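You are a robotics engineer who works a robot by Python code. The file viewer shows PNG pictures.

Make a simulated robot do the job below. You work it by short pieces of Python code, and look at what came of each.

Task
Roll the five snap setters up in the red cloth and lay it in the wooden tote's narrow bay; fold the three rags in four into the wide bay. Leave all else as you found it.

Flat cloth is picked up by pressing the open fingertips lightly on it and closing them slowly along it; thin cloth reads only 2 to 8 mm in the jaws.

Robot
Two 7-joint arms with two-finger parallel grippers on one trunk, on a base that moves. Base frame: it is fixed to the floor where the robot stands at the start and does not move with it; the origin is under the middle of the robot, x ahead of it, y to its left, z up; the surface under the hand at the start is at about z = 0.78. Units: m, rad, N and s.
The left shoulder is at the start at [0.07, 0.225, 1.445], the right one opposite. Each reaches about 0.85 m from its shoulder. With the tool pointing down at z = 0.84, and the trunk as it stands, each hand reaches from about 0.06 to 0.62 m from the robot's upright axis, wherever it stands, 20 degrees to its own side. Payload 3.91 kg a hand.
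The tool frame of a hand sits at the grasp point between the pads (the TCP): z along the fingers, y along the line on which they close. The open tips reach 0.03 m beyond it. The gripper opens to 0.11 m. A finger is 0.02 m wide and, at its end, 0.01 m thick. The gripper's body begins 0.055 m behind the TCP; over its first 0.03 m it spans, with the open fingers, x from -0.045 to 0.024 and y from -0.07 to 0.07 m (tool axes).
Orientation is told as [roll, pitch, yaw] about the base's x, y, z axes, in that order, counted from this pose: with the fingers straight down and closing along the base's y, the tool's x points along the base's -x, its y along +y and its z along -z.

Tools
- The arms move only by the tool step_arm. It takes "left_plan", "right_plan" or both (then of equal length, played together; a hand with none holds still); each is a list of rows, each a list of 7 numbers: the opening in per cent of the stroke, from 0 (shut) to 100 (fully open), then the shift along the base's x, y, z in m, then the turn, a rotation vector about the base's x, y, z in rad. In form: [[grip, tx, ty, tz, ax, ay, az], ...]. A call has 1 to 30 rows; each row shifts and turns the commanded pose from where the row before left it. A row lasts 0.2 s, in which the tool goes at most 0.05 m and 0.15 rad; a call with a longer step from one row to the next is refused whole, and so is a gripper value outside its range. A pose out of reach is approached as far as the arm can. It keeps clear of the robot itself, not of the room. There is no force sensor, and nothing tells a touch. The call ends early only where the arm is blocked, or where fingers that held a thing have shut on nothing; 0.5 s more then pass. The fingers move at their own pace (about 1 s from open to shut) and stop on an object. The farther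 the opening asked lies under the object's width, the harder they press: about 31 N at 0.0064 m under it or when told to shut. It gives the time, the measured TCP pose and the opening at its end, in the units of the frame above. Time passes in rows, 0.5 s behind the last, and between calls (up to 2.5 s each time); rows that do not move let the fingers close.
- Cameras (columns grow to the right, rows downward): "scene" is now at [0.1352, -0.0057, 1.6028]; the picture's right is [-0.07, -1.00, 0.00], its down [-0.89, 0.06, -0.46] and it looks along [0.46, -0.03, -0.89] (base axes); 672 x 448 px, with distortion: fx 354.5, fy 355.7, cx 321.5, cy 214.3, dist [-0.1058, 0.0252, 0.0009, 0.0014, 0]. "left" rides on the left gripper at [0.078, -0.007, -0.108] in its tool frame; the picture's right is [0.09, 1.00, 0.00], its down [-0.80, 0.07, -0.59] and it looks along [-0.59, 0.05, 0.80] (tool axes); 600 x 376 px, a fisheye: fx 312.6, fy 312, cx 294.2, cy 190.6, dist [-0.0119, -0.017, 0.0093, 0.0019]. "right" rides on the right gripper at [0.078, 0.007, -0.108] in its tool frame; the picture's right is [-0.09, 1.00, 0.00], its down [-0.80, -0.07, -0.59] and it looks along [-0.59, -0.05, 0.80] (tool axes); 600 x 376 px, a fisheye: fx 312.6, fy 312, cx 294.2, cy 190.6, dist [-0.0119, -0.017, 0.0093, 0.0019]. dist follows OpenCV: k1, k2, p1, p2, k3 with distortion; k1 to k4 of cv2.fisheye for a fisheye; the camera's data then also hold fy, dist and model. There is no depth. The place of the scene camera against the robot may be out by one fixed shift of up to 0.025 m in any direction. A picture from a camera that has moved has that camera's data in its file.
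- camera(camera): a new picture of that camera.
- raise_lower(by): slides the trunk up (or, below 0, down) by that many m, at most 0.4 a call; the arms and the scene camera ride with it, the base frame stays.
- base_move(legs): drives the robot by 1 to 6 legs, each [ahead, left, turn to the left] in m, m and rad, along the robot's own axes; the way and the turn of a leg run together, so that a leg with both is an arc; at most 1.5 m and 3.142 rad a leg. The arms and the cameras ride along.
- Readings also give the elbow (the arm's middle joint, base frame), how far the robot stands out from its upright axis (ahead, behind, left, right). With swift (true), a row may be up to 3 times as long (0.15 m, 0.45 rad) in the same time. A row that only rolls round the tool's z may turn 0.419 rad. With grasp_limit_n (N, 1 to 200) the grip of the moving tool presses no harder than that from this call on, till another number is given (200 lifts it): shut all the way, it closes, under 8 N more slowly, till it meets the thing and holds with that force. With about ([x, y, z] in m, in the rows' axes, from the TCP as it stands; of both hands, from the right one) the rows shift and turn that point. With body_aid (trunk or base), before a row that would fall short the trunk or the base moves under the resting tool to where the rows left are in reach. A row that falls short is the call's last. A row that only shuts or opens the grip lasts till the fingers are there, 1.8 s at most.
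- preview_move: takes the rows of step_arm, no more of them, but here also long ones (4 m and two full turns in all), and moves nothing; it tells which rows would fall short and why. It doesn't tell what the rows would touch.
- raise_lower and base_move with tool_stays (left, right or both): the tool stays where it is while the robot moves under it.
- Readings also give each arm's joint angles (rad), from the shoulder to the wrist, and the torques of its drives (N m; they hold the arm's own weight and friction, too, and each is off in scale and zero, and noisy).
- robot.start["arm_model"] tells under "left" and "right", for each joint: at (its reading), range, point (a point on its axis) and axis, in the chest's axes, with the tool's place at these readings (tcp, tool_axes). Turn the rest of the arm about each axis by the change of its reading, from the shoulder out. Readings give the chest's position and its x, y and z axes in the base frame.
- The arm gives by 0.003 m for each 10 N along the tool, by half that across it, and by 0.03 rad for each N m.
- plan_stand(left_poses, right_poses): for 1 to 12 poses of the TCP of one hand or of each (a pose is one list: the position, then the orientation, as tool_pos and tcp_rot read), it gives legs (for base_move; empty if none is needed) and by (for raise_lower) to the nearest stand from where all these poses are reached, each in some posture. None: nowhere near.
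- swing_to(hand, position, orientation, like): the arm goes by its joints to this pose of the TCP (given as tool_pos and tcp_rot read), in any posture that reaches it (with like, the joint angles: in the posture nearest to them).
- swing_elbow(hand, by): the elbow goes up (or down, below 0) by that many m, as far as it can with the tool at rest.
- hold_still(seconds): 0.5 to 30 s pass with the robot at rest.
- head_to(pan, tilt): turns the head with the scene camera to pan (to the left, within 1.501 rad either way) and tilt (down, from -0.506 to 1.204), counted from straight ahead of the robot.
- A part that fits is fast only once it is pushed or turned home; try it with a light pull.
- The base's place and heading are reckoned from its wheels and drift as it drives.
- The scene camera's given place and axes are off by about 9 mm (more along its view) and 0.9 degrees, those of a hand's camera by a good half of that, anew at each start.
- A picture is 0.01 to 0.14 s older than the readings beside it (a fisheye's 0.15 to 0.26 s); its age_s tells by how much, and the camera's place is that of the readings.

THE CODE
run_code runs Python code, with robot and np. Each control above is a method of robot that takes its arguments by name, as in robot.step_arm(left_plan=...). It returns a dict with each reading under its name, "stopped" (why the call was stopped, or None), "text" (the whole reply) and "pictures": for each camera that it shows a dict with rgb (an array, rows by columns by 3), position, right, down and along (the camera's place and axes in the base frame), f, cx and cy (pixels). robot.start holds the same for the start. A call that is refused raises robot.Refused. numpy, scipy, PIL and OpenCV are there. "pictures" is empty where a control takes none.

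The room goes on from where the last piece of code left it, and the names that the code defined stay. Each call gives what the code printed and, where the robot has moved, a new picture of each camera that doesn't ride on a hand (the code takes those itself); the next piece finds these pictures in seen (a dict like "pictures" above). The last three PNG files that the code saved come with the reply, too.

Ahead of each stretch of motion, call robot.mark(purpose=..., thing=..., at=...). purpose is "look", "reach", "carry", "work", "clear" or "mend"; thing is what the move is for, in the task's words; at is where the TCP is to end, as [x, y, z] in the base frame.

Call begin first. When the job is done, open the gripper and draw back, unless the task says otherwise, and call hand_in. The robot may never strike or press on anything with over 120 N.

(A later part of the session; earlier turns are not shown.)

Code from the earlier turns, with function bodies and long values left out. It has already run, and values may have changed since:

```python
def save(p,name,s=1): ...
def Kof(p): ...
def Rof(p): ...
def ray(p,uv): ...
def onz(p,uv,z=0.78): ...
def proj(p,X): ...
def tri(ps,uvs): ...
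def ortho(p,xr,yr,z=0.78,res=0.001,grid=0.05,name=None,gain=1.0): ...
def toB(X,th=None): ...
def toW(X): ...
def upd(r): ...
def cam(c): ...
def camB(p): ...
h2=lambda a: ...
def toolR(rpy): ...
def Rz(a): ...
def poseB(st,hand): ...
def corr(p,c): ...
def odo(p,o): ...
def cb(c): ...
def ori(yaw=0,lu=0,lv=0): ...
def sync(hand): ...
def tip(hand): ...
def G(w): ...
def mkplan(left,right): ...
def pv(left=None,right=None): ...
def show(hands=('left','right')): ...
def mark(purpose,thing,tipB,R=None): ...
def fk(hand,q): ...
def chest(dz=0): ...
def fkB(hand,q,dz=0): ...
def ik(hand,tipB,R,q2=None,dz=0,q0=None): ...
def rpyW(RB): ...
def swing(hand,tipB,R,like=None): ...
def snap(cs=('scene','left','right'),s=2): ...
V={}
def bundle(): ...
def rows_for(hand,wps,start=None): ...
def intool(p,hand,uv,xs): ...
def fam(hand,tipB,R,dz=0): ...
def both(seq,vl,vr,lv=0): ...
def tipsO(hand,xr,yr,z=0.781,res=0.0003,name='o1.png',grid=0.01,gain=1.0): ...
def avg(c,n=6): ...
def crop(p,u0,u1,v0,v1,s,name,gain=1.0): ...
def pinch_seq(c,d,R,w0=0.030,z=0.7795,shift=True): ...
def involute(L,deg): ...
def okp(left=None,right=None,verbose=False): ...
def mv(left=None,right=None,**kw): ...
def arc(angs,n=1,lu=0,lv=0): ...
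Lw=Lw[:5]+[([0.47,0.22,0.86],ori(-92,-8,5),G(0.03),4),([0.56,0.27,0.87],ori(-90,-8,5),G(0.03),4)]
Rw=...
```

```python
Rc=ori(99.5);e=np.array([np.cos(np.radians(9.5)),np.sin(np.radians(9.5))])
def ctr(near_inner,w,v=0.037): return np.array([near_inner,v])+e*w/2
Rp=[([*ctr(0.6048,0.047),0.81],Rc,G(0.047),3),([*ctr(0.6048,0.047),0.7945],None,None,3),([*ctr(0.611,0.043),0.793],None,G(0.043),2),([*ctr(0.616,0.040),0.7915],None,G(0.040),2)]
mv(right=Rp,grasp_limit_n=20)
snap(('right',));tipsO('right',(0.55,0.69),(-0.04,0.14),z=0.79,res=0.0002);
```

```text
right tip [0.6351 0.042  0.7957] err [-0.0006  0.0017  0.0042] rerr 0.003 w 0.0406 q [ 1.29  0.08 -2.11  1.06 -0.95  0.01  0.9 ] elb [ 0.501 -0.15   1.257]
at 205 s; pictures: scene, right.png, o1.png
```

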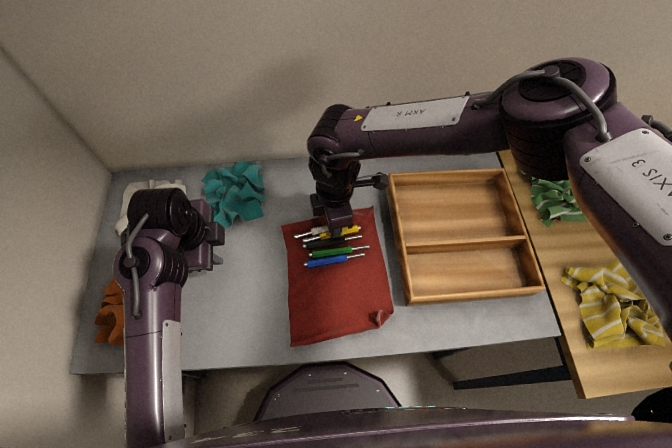

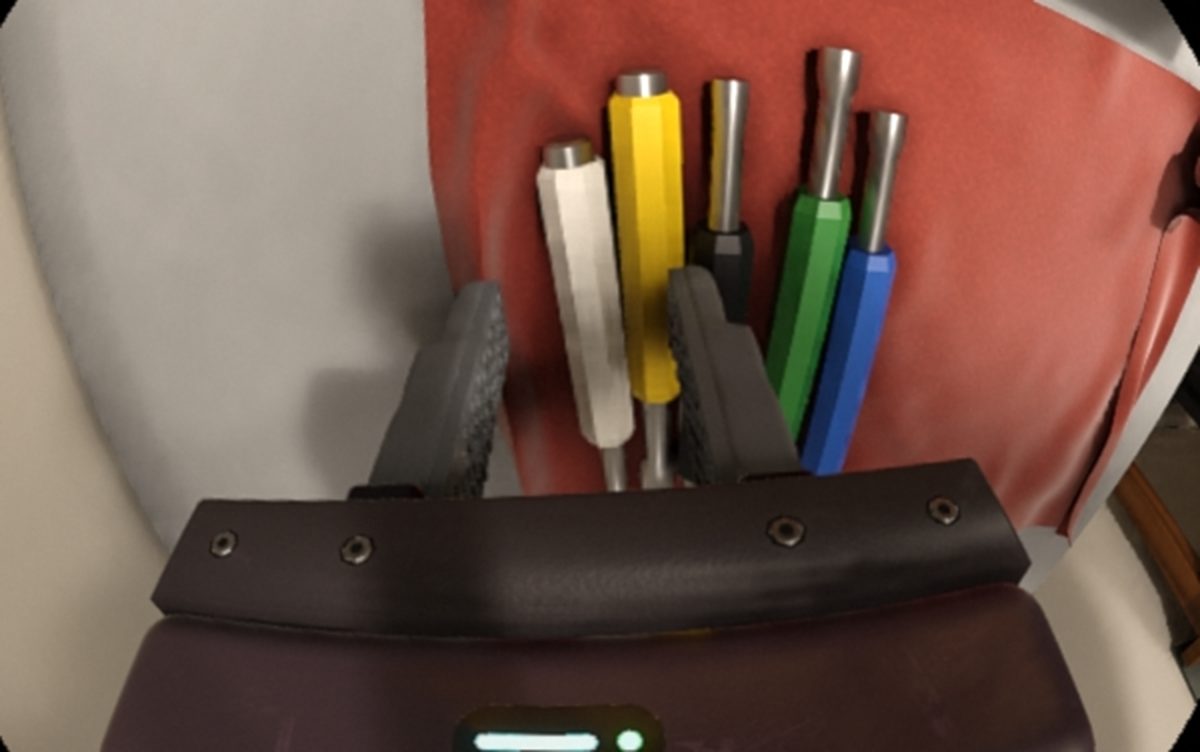

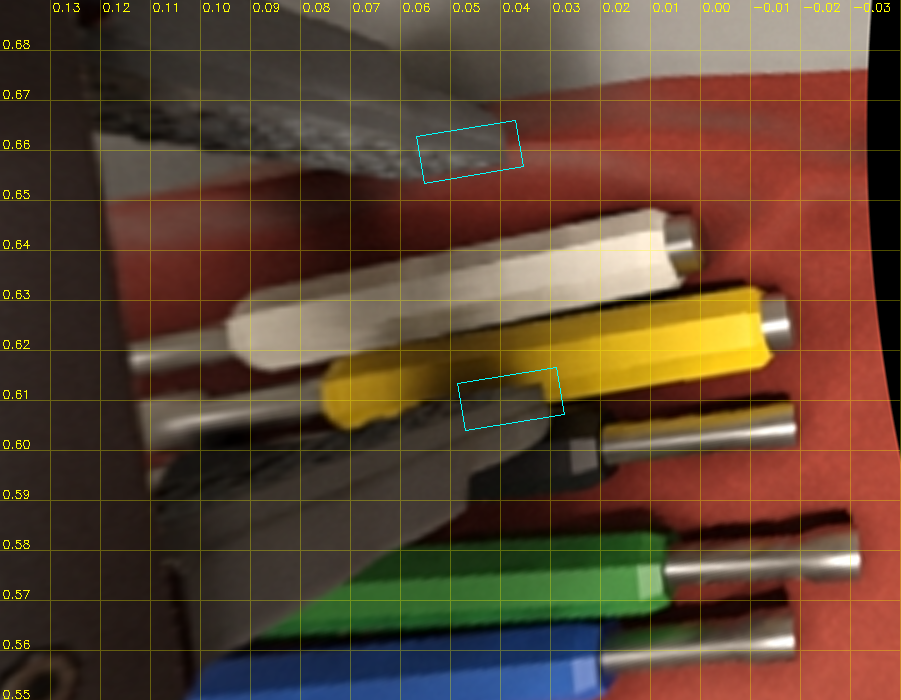

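```python
Rc=ori(98)
mv(right=[([0.634,0.041,0.812],None,None,2),([0.617,0.043,0.815],Rc,G(0.054),2)])
snap(('right',));V['right']=avg('right',3);tipsO('right',(0.53,0.69),(-0.04,0.14),z=0.7885,res=0.0002);
```

```text
right tip [0.6177 0.043  0.8154] err [ 0.0006 -0.0001  0.0004] rerr 0.007 w 0.0541 q [ 1.33  0.15 -2.06  1.23 -0.99 -0.06  0.99] elb [ 0.503 -0.171  1.268]
at 206 s; pictures: scene, right.png, o1.png
```

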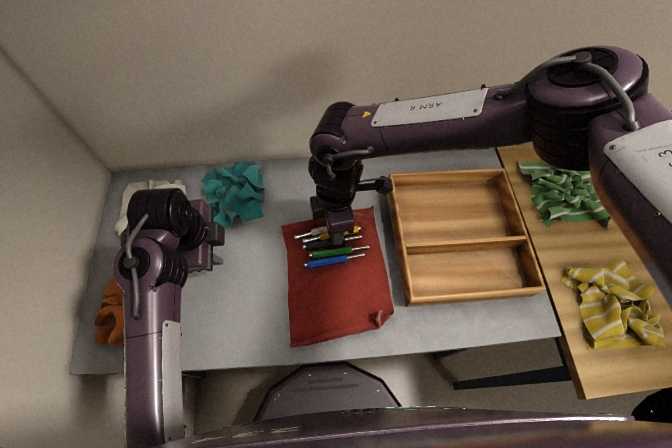

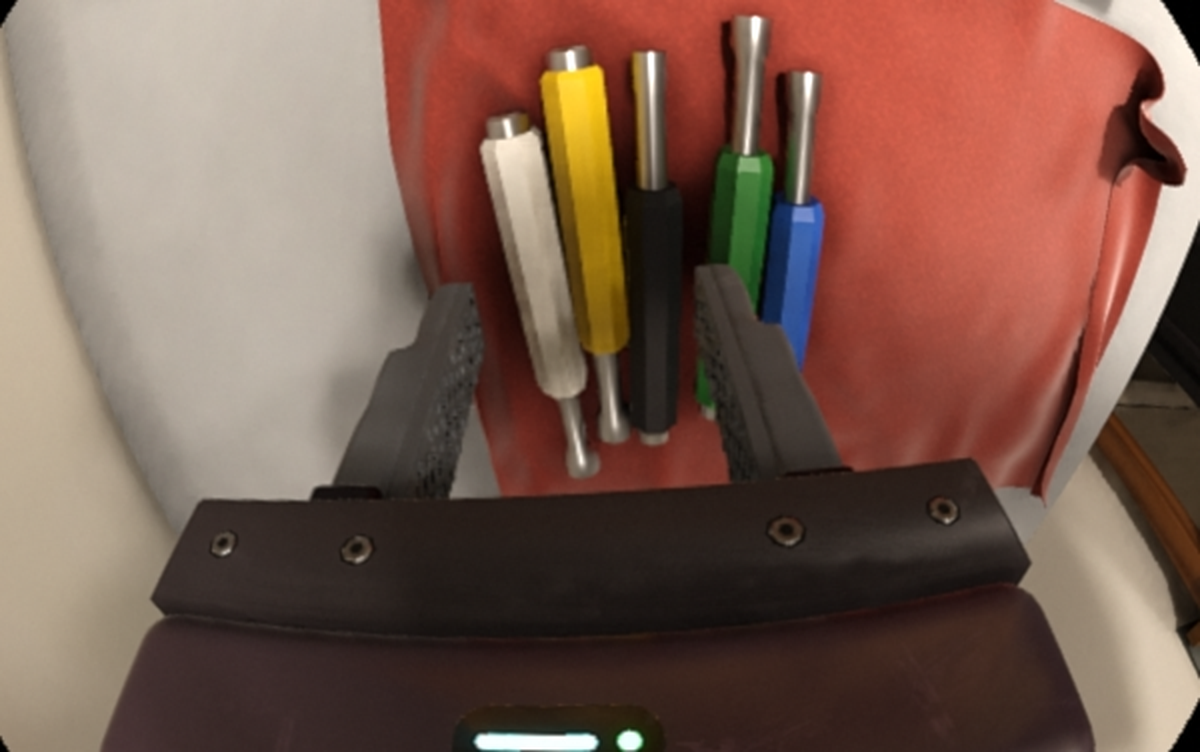

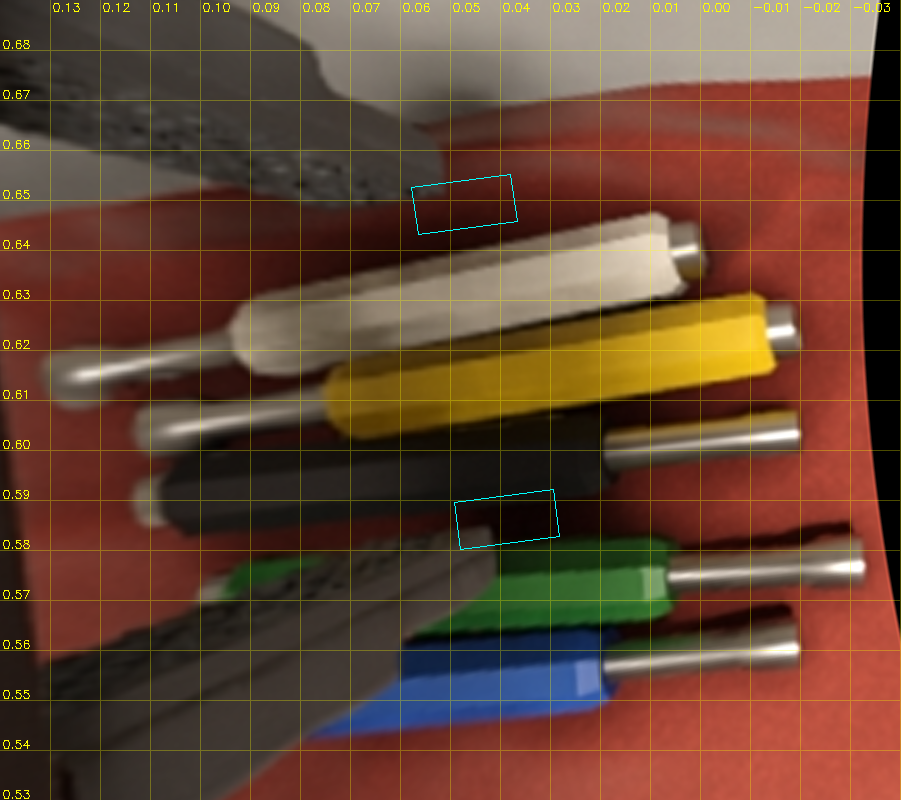

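```python
c=[0.6158,0.043]
mv(right=[([*c,0.80],None,None,2),([*c,0.7835],None,None,4)])
if tip('right')[2]<0.7855:
    mv(right=[([0.6145,0.043,0.7835],None,G(0.036),5),([0.6143,0.043,0.7835],None,G(0.03),1)],grasp_limit_n=25)
snap(('right',))
```

```text
right tip [0.6163 0.0435 0.7838] err [0.0005 0.0004 0.0003] rerr 0.006 w 0.0541 q [ 1.26  0.11 -2.09  1.12 -0.94 -0.06  0.94] elb [ 0.498 -0.159  1.248]
right tip [0.6148 0.0438 0.784 ] err [0.0005 0.0007 0.0005] rerr 0.005 w 0.0457 q [ 1.26  0.11 -2.09  1.13 -0.94 -0.07  0.95] elb [ 0.498 -0.159  1.248]
at 224 s; pictures: scene, right.png
```

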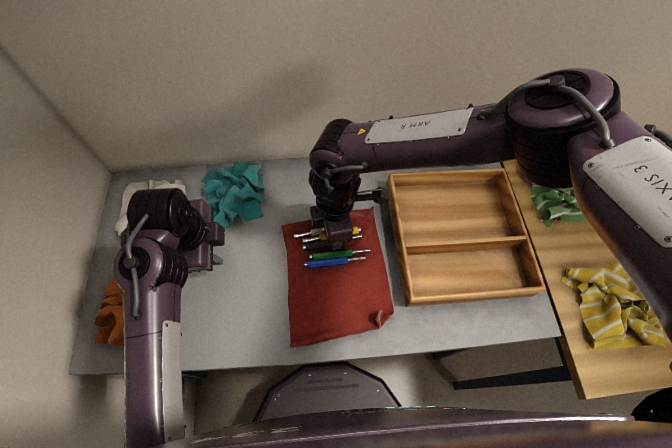

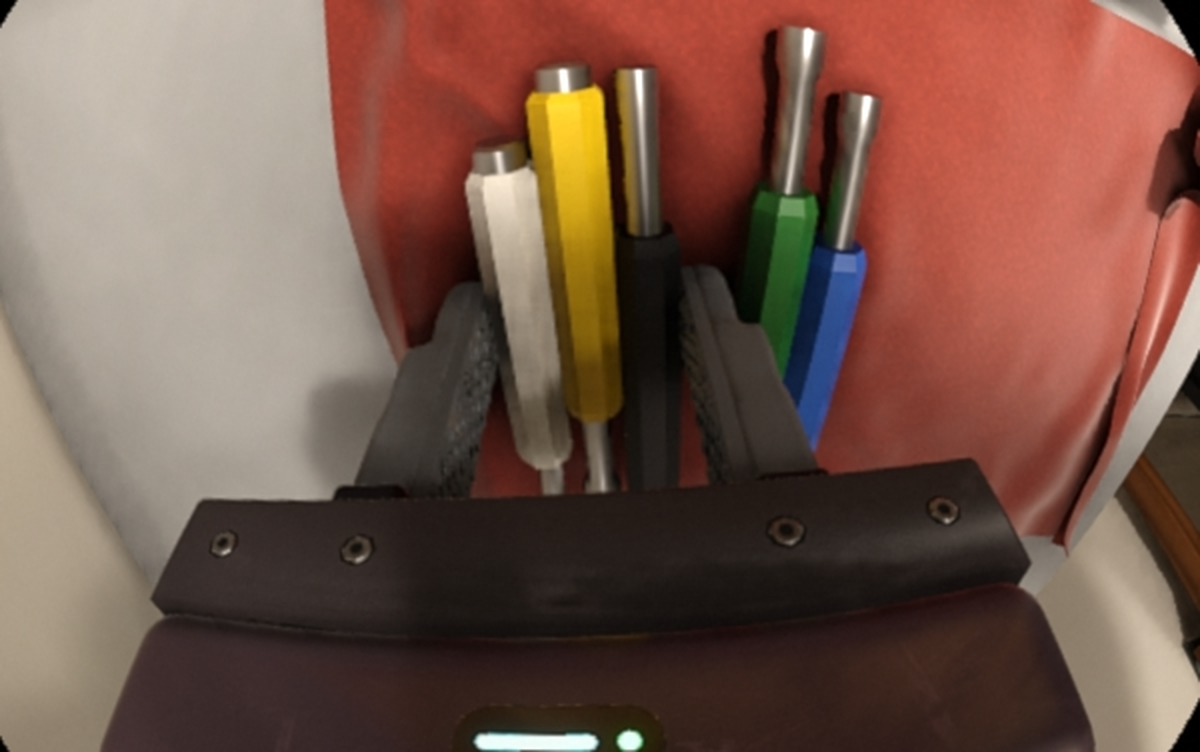

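```python
mark('mend','white, yellow and black snap setters',[0.495,0.034,0.784])
mv(right=[([0.612,0.043,0.815],None,0,3),([0.52,0.036,0.82],ori(93),0,5),([0.495,0.034,0.803],ori(92),0,3)])
snap(('right',));V['right']=avg('right',3);V['scene']=avg('scene',3)
ortho(V['right'],(0.36,0.60),(-0.08,0.18),z=0.783,res=0.0003,grid=0.02,name='o1.png');
ortho(V['scene'],(0.36,0.76),(-0.12,0.28),z=0.782,res=0.0004,grid=0.02,name='o2.png',gain=1.8);
```

```text
right tip [0.4952 0.0347 0.8042] err [0.0001 0.0006 0.0012] rerr 0.006 w 0.0457 q [ 1.27  0.28 -2.09  1.64 -0.98 -0.34  1.31] elb [ 0.492 -0.211  1.251]
at 229 s; pictures: scene, right.png, o1.png, o2.png
```

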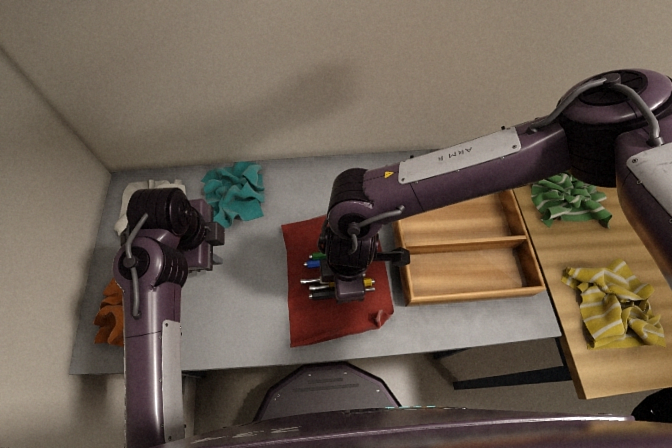

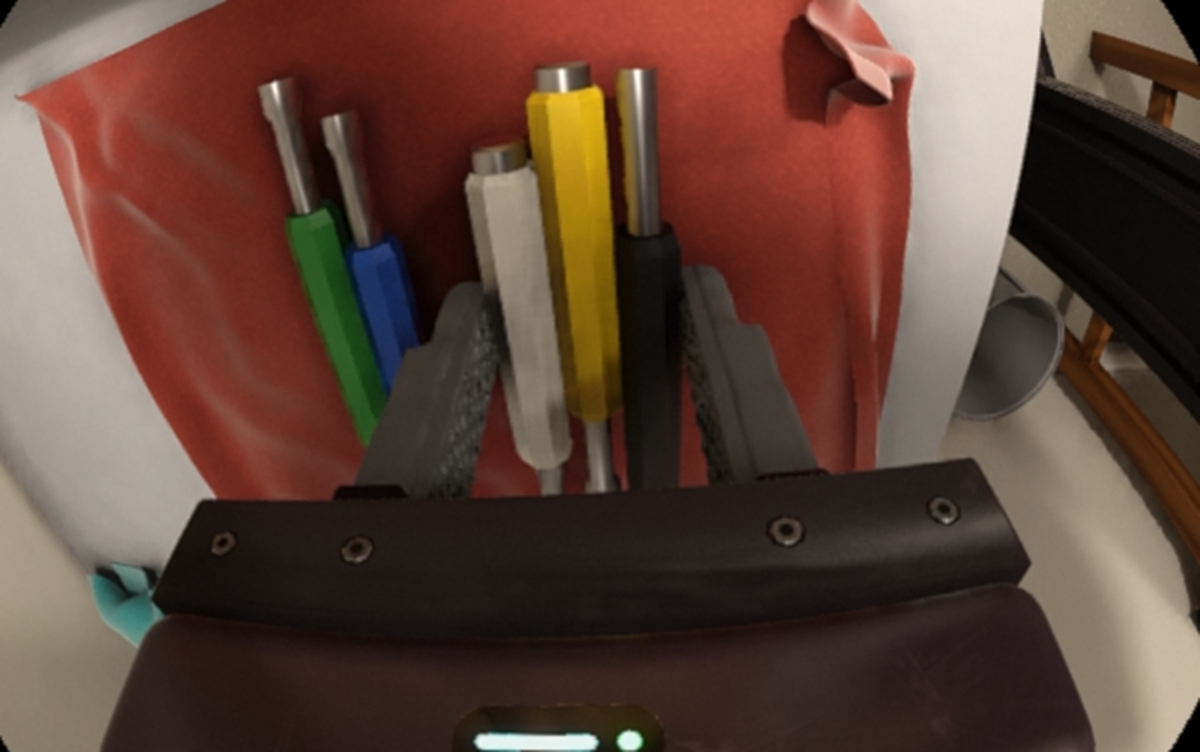

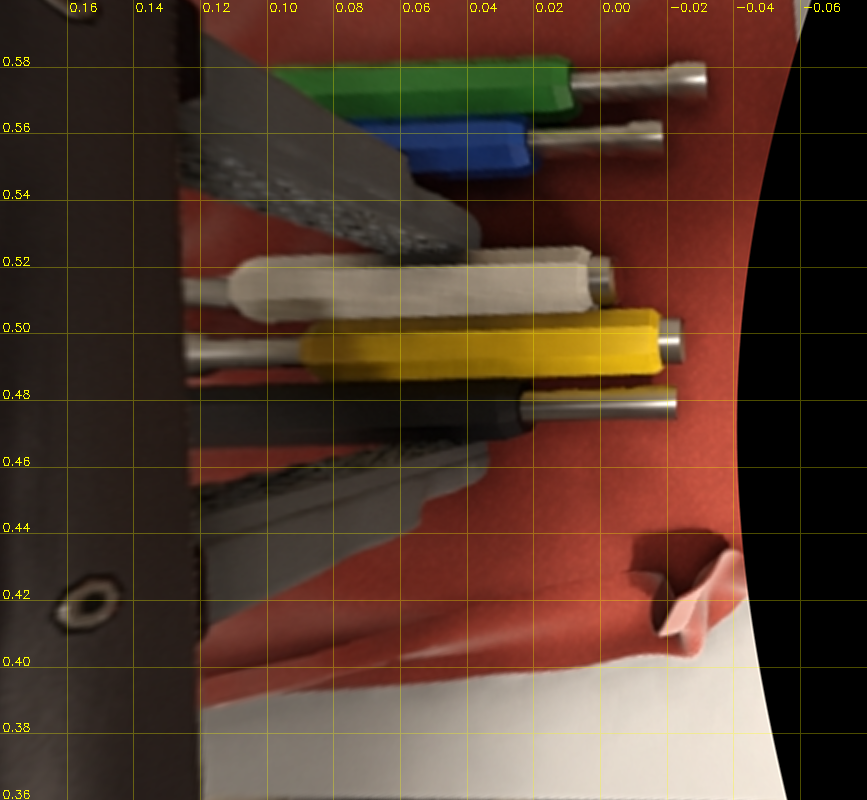

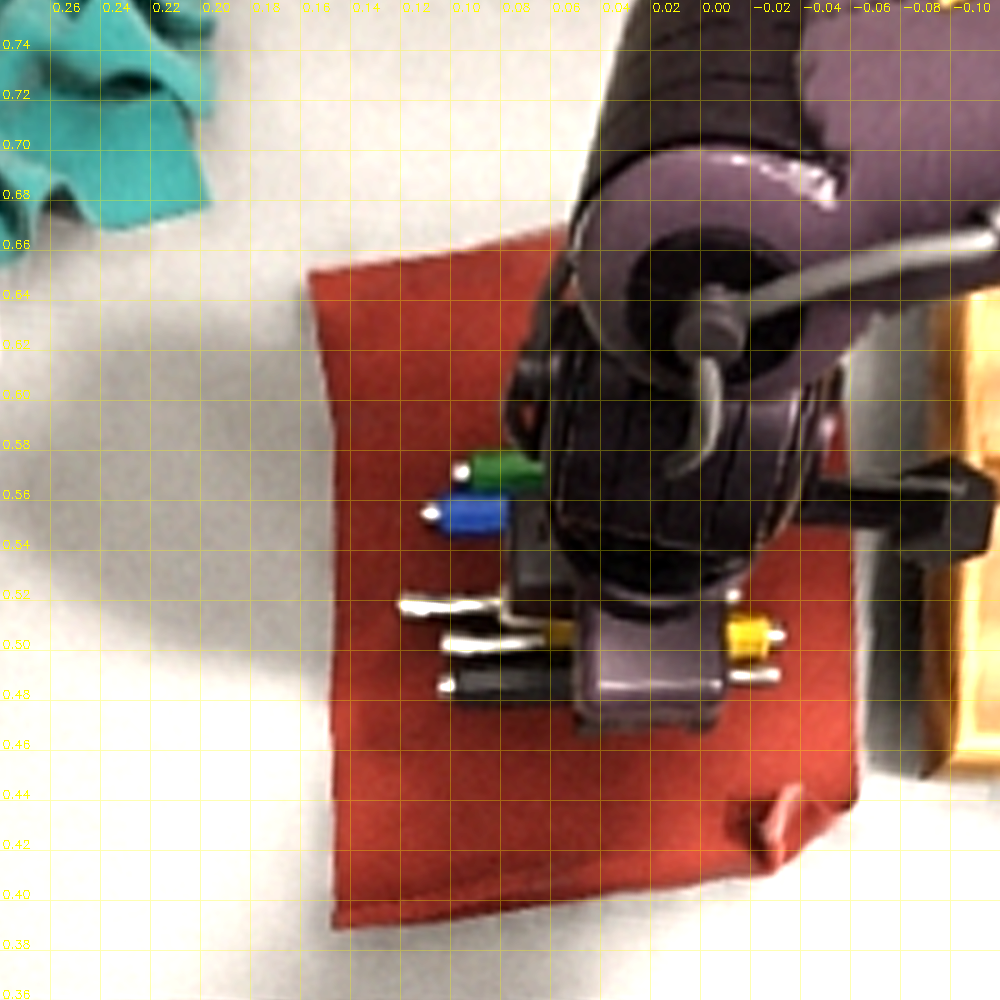

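```python
mv(right=[([0.495,0.034,0.7842],None,0,3),(None,None,G(0.054),1),([0.495,0.035,0.812],None,None,2),([0.55,0.043,0.818],ori(92,0,0),G(0.046),3),([0.5665,0.045,0.80],None,None,2),([0.5665,0.045,0.7835],None,None,2),(None,None,0,1)],grasp_limit_n=20)
snap(('right',))
```

```text
right tip [0.567  0.0459 0.785 ] err [0.0004 0.0009 0.0015] rerr 0.003 w 0.0304 q [ 1.25  0.17 -2.08  1.33 -0.95 -0.18  1.15] elb [ 0.496 -0.178  1.247]
at 239 s; pictures: scene, right.png
```

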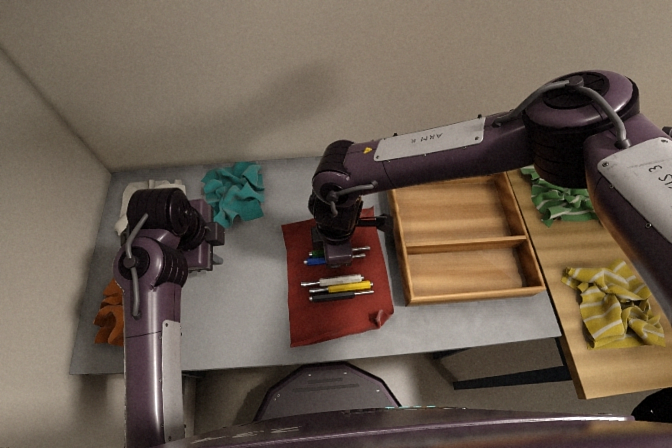

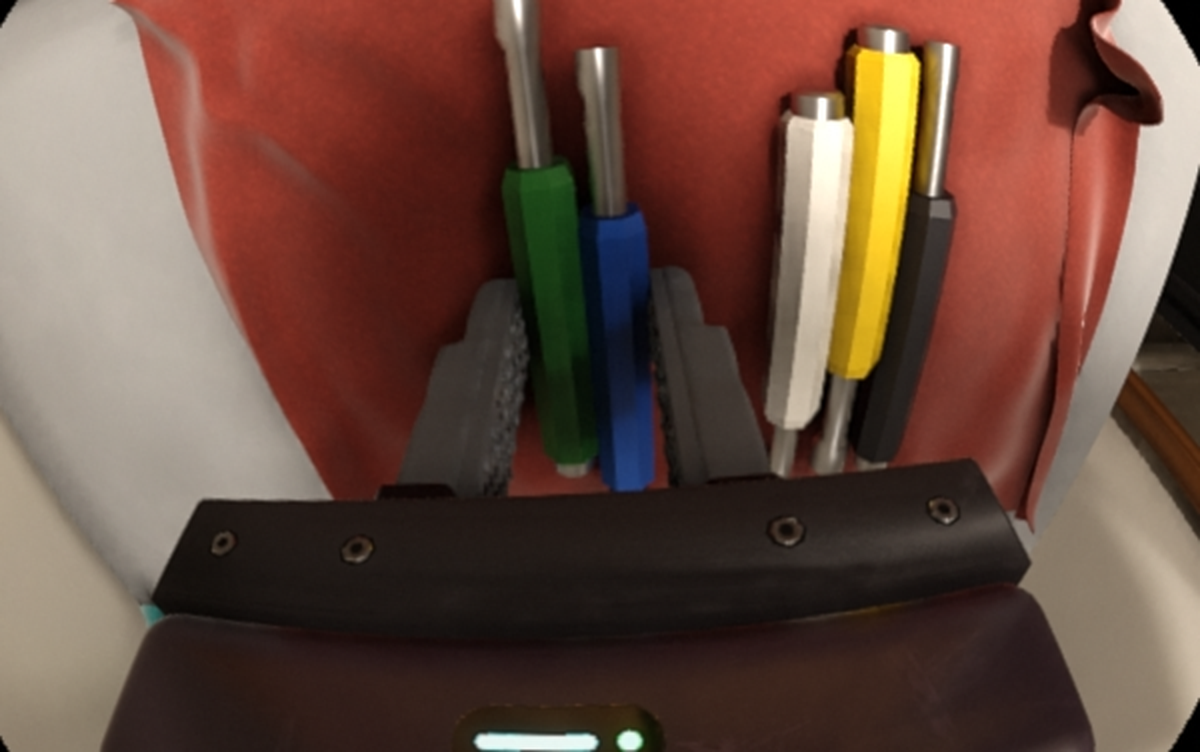

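```python
mark('mend','green and blue snap setters',[0.495,0.042,0.7995])
mv(right=[([0.563,0.045,0.812],None,0,2),([0.505,0.042,0.818],None,0,4),([0.495,0.042,0.808],None,0,2),([0.495,0.042,0.7992],None,0,3)])
mv(right=[(None,None,G(0.038),1),([0.495,0.04,0.835],None,None,3)],quiet=True)
snap(('right',))
VL,VR=0.118,-0.02
Lw=[([0.47,0.18,0.85],ori(-90,0,3),G(0.03),4),([0.405,VL,0.805],ori(-90),None,4)]
Rw=[([0.45,-0.01,0.84],ori(92,0,0),G(0.036),4),([0.417,VR,0.812],ori(94),None,4)]
okp(Lw,Rw,verbose=True)
```

```text
right tip [0.4953 0.0429 0.8002] err [0.0002 0.0009 0.001 ] rerr 0.004 w 0.0304 q [ 1.25  0.25 -2.08  1.61 -0.99 -0.34  1.31] elb [ 0.492 -0.201  1.247]
PREVIEW 8 every row is in reach
at 243 s; pictures: scene, right.png
```

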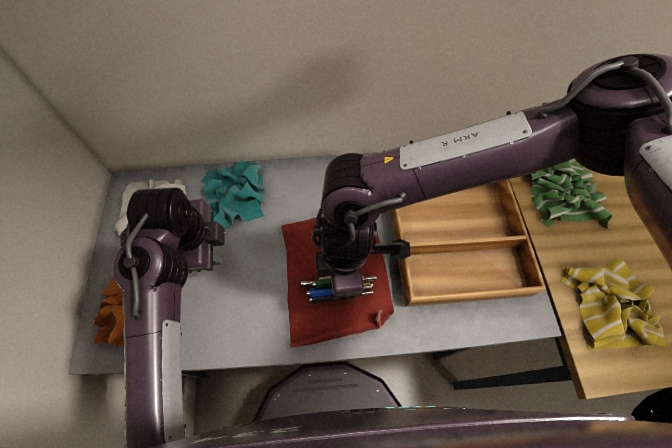

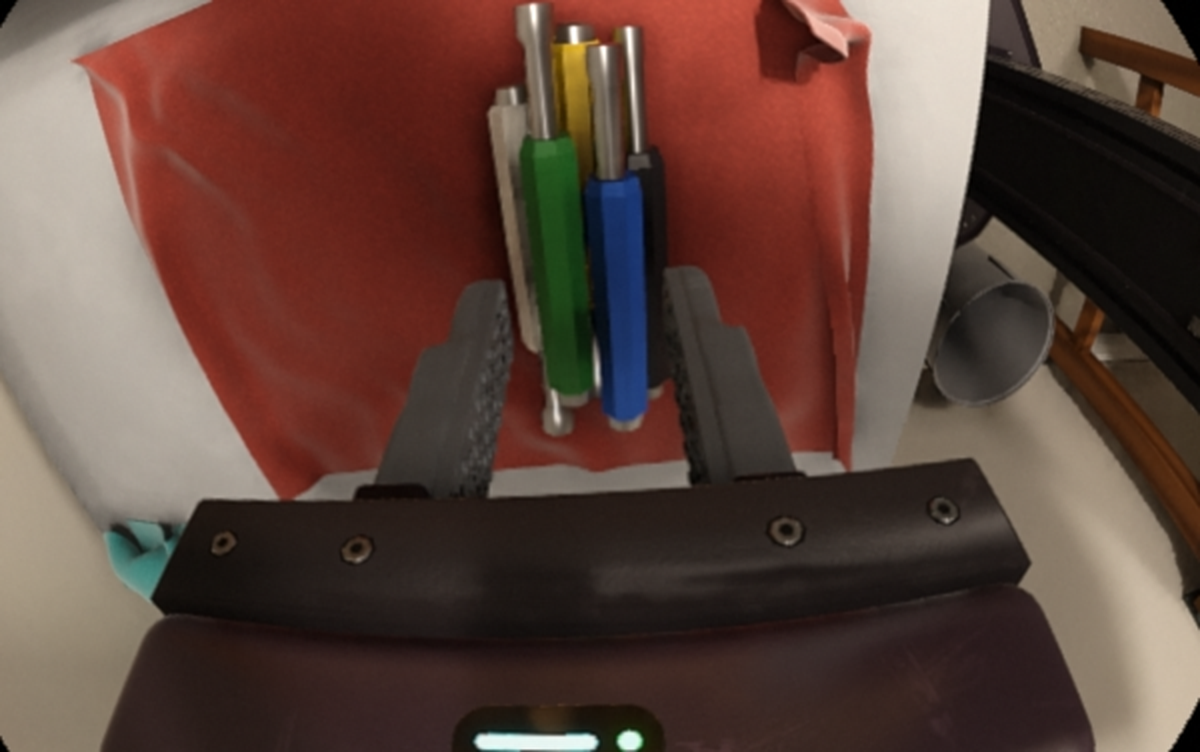

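```python
VL,VR=0.13,-0.026
Lw=[([0.47,0.18,0.85],ori(-90,0,3),G(0.03),4),([0.403,VL,0.805],ori(-90),None,4)]
Rw=[([0.46,0.0,0.845],ori(92,0,0),G(0.036),3),([0.42,VR,0.825],ori(92),None,5)]
mark('reach','red cloth (near edge)',[0.42,VR,0.785])
mv(Lw,Rw)
snap(('left','right'));V['right']=avg('right',3);V['left']=avg('left',3)
a=tipsO('left',(0.36,0.48),(0.06,0.18),name=None,res=0.0002,gain=1.3);b=tipsO('right',(0.36,0.48),(-0.08,0.04),name=None,res=0.0002,z=0.79)
save(np.hstack([a[:598],b[:598]]),'o1.png')
```

```text
left tip [0.4041 0.1309 0.8044] err [ 0.0011  0.001  -0.0006] rerr 0.004 w 0.0304 q [-0.31  0.28 -0.7   1.93 -0.01 -1.51 -0.82] elb [0.139 0.376 1.067]
right tip [ 0.4201 -0.026   0.827 ] err [ 0.0001 -0.0001  0.002 ] rerr 0.008 w 0.0354 q [ 1.29  0.51 -2.16  1.99 -0.97 -0.51  1.37] elb [ 0.471 -0.275  1.263]
at 245 s; pictures: scene, left.png, right.png, o1.png
```

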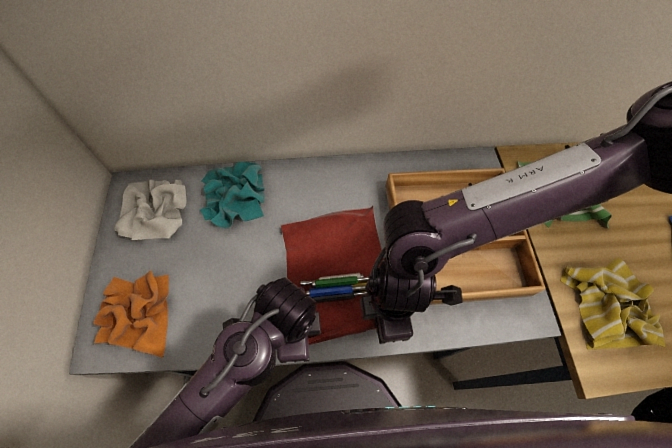

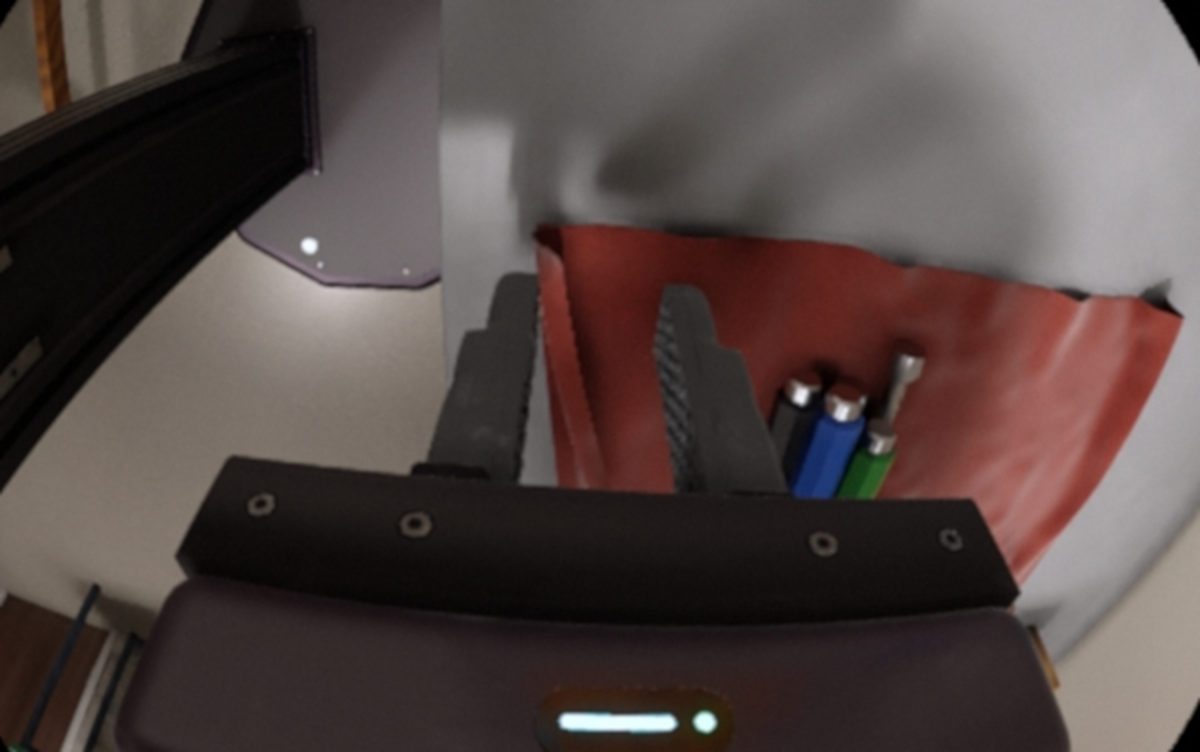

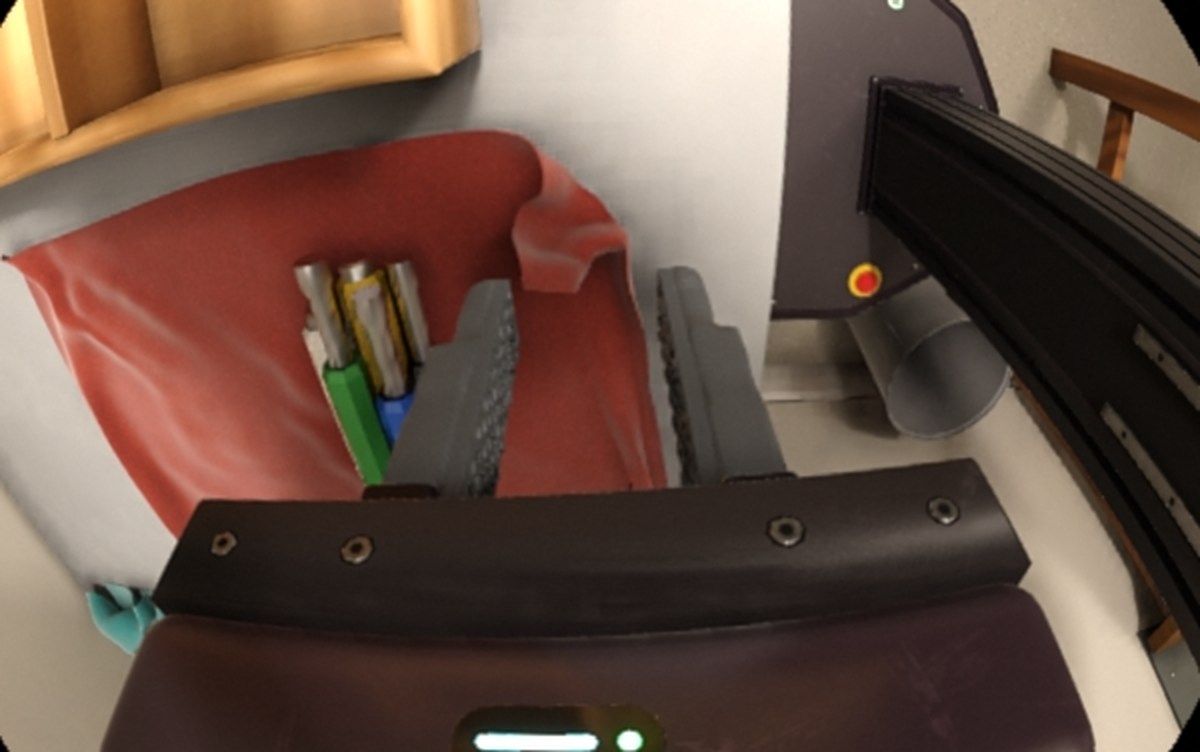

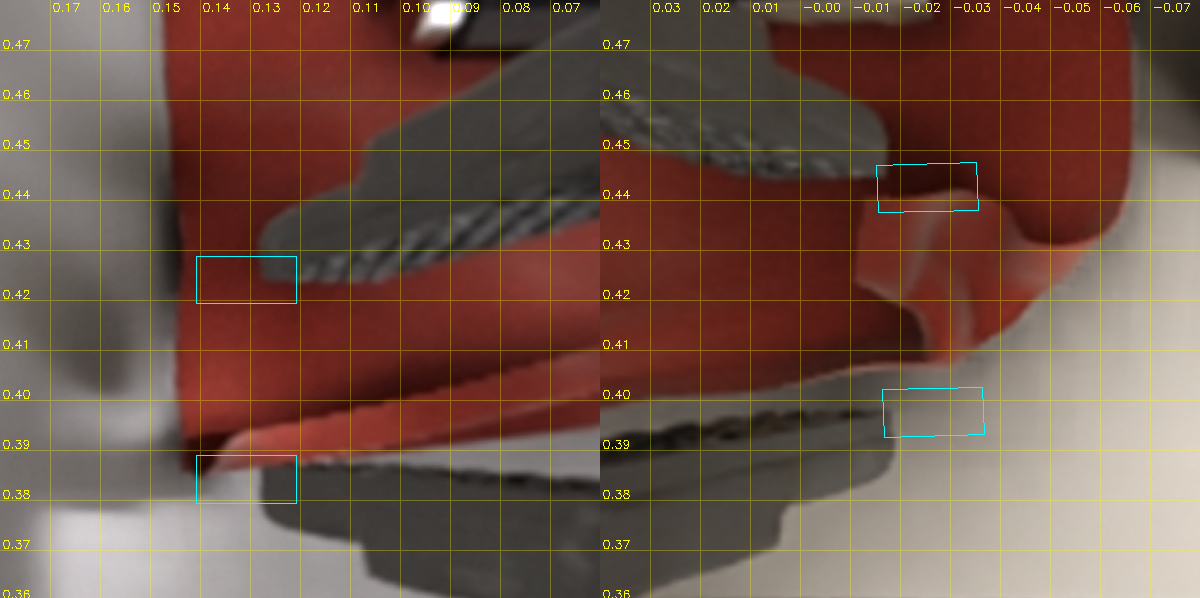

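```python
mv([([0.39,0.131,0.797],None,G(0.022),2),([0.39,0.131,0.783],None,None,2),(None,None,0,1)],
   [([0.4235,-0.028,0.812],None,G(0.044),2),([0.4235,-0.028,0.7875],None,None,2),(None,None,0,1)],grasp_limit_n=200)
snap(('left','right'))
```

```text
left tip [0.3908 0.1316 0.7842] err [0.0008 0.0007 0.0012] rerr 0.003 w 0.0019 q [-0.32  0.3  -0.73  1.88  0.   -1.45 -0.79] elb [0.137 0.382 1.068]
right tip [ 0.4238 -0.0273  0.789 ] err [0.0002 0.0006 0.0015] rerr 0.009 w 0.0018 q [ 1.23  0.48 -2.2   1.87 -0.87 -0.52  1.28] elb [ 0.469 -0.266  1.245]
at 248 s; pictures: scene, left.png, right.png
```

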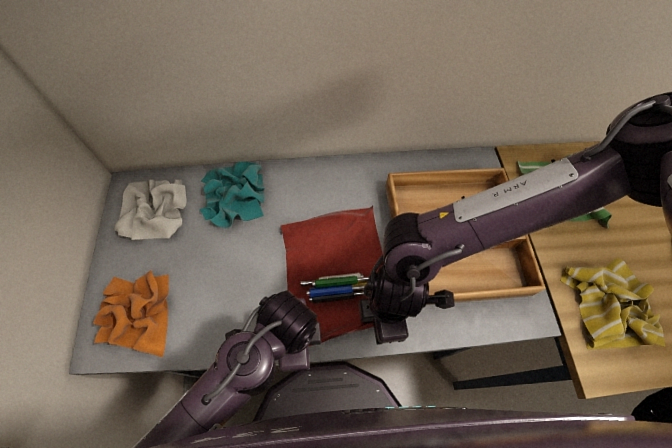

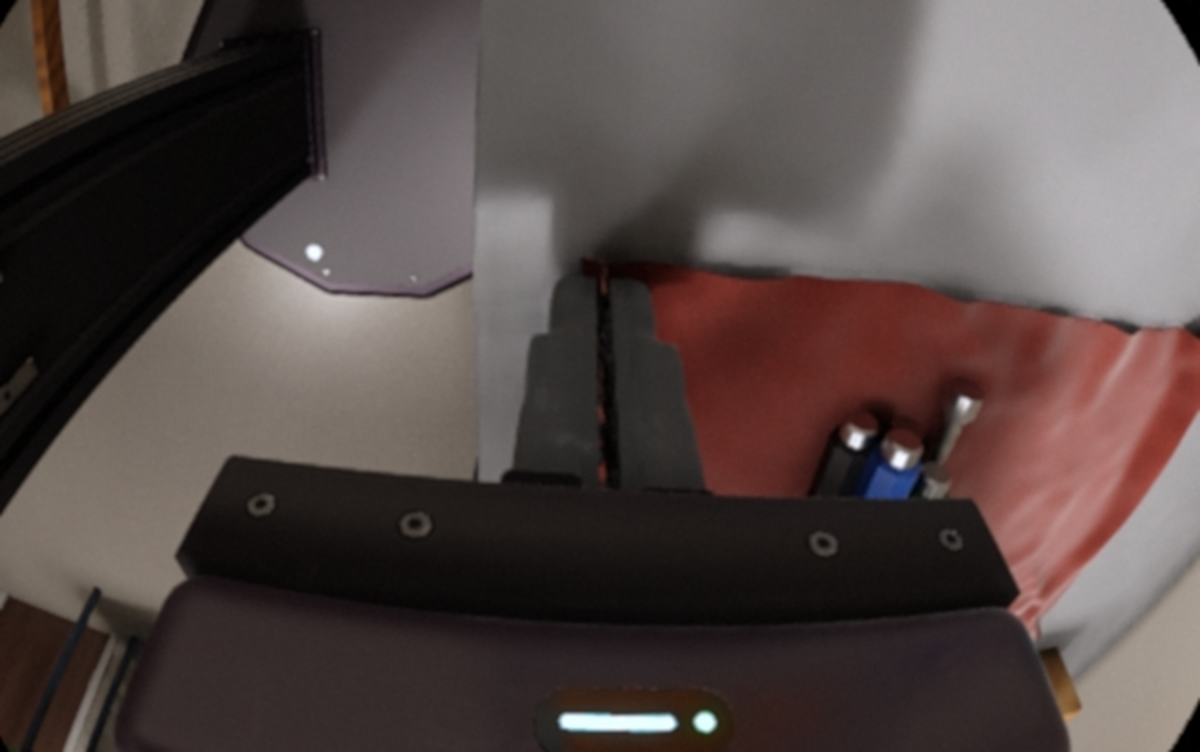

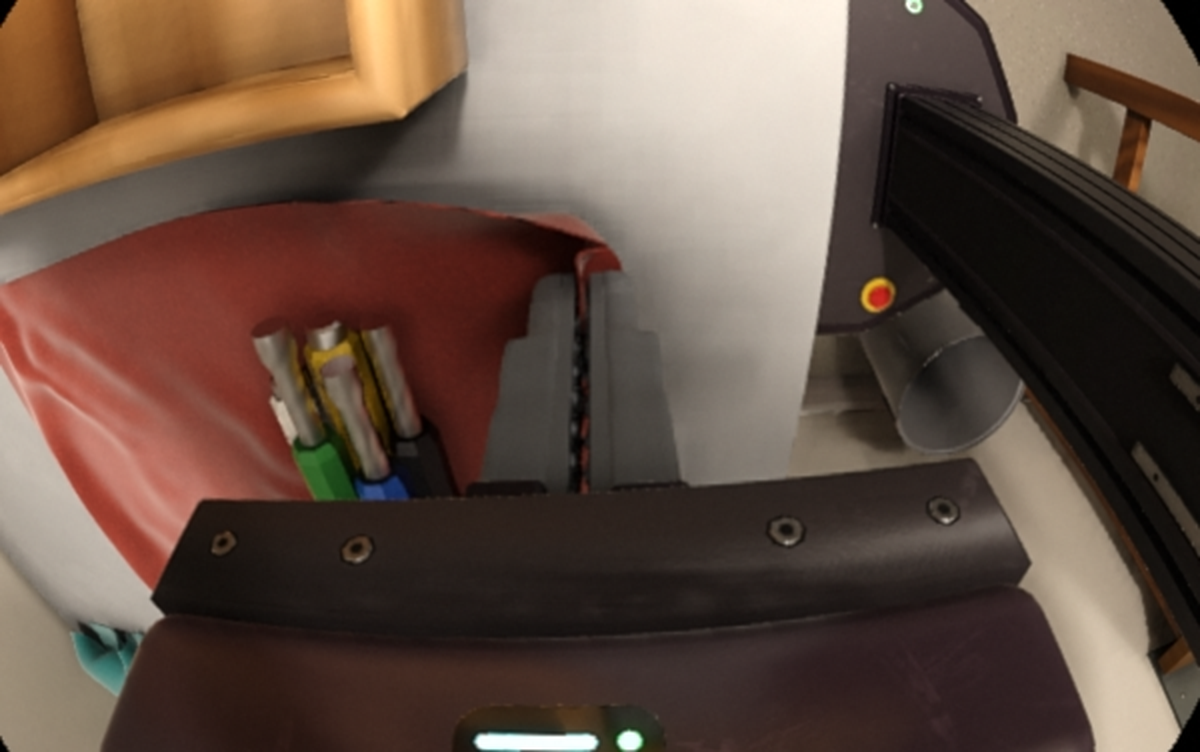

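```python
show()
snap(('scene','left','right'))
```

```text
left tip [0.3908 0.1316 0.7842] err [0.0008 0.0007 0.0012] rerr 0.003 w 0.0019 q [-0.32  0.3  -0.73  1.88  0.   -1.45 -0.79] elb [0.137 0.382 1.068]
right tip [ 0.4238 -0.0273  0.789 ] err [0.0002 0.0006 0.0015] rerr 0.009 w 0.0018 q [ 1.23  0.48 -2.2   1.87 -0.87 -0.52  1.28] elb [ 0.469 -0.266  1.245]
at 248 s; pictures: scene.png, left.png, right.png
```

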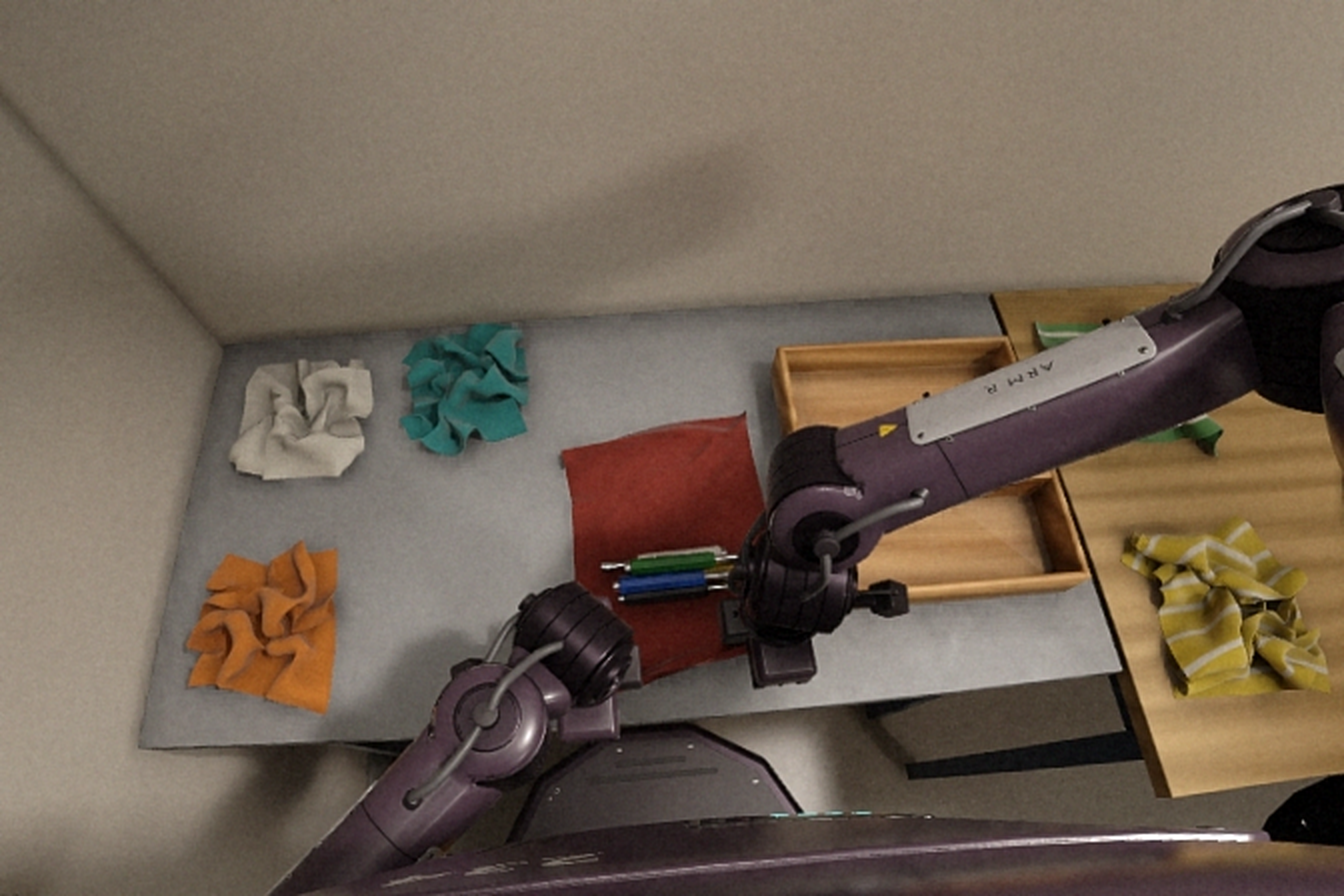

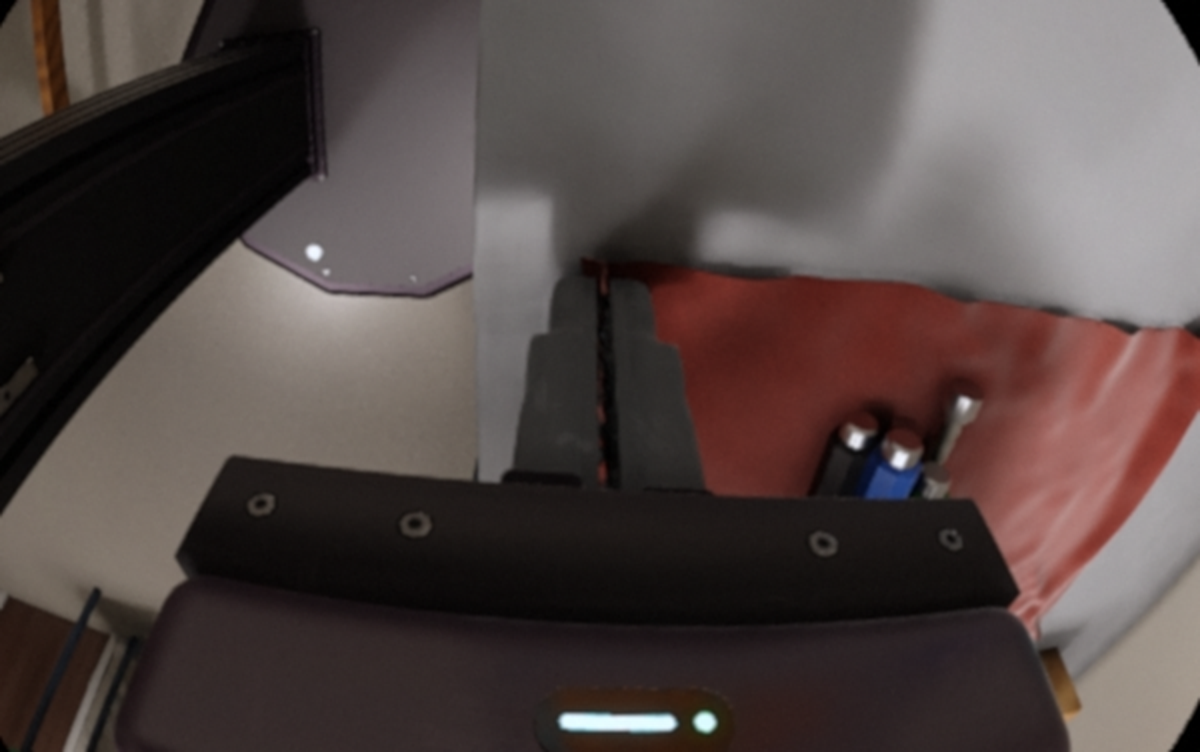

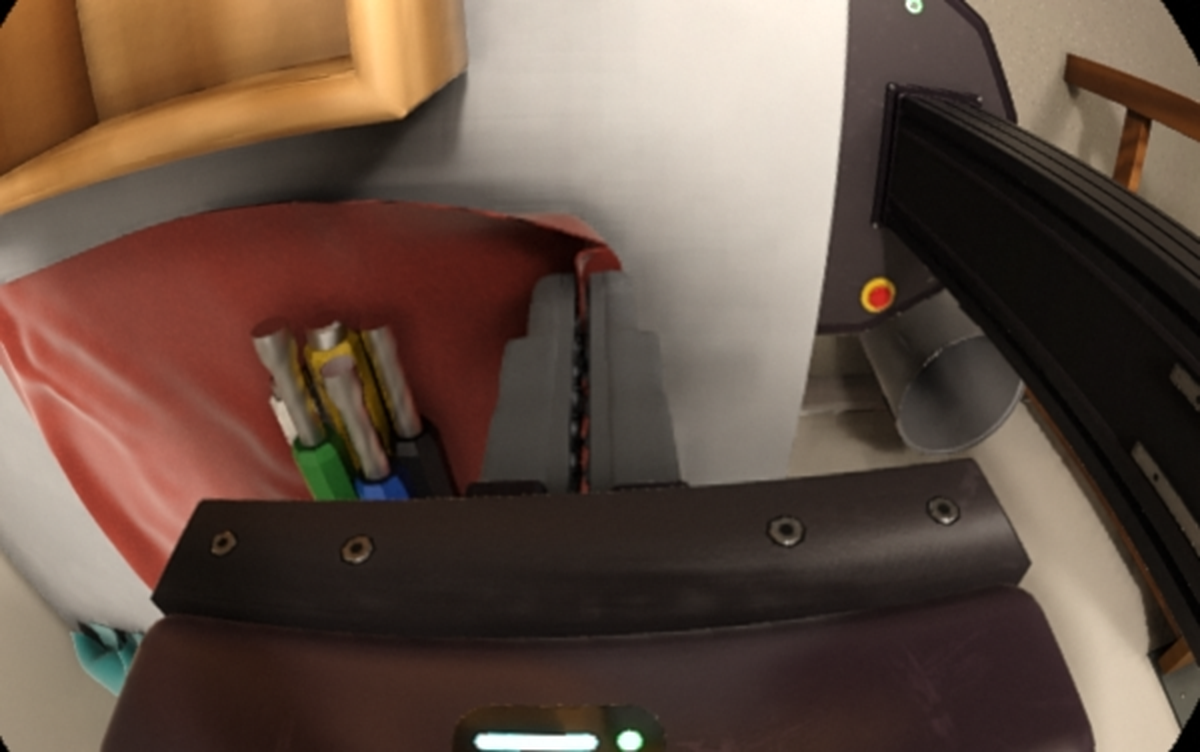

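```python
circ=[(0.48,0.7895,0.009),(0.4874,0.803,0.009),(0.5026,0.803,0.009),(0.5102,0.7895,0.009)]
for d in [0,20,40,60,80,100,120,140,160,180,200,220,240,260]:
    print(d,involute(0.085,d).round(4),involute(0.08,d).round(4))
a=tipsO('right',(0.36,0.58),(-0.12,0.10),z=0.783,res=0.0003,name='o1.png',gain=1.3)
b=tipsO('left',(0.36,0.58),(0.0,0.22),z=0.783,res=0.0003,name='o2.png',gain=1.3)
c=ortho(avg('scene',4),(0.35,0.75),(-0.12,0.22),z=0.783,res=0.0005,grid=0.02,name='o3.png',gain=1.4)
```

```text
0 [0.395  0.7805] [0.4    0.7805]
20 [0.4   0.809] [0.4047 0.8073]
40 [0.4139 0.8332] [0.4177 0.83  ]
60 [0.4344 0.8505] [0.4369 0.8461]
80 [0.4586 0.8593] [0.4594 0.8543]
100 [0.4832 0.8593] [0.4823 0.8544]
120 [0.505  0.8515] [0.5025 0.8471]
140 [0.5181 0.8405] [0.5143 0.8373]
160 [0.5261 0.8267] [0.5214 0.825 ]
180 [0.5287 0.812 ] [0.5237 0.812 ]
200 [0.5273 0.8036] [0.5226 0.8053]
220 [0.5236 0.7971] [0.5198 0.8004]
240 [0.5187 0.793 ] [0.5162 0.7974]
260 [0.5187 0.793 ] [0.5179 0.7979]
at 248 s; pictures: o1.png, o2.png, o3.png
```

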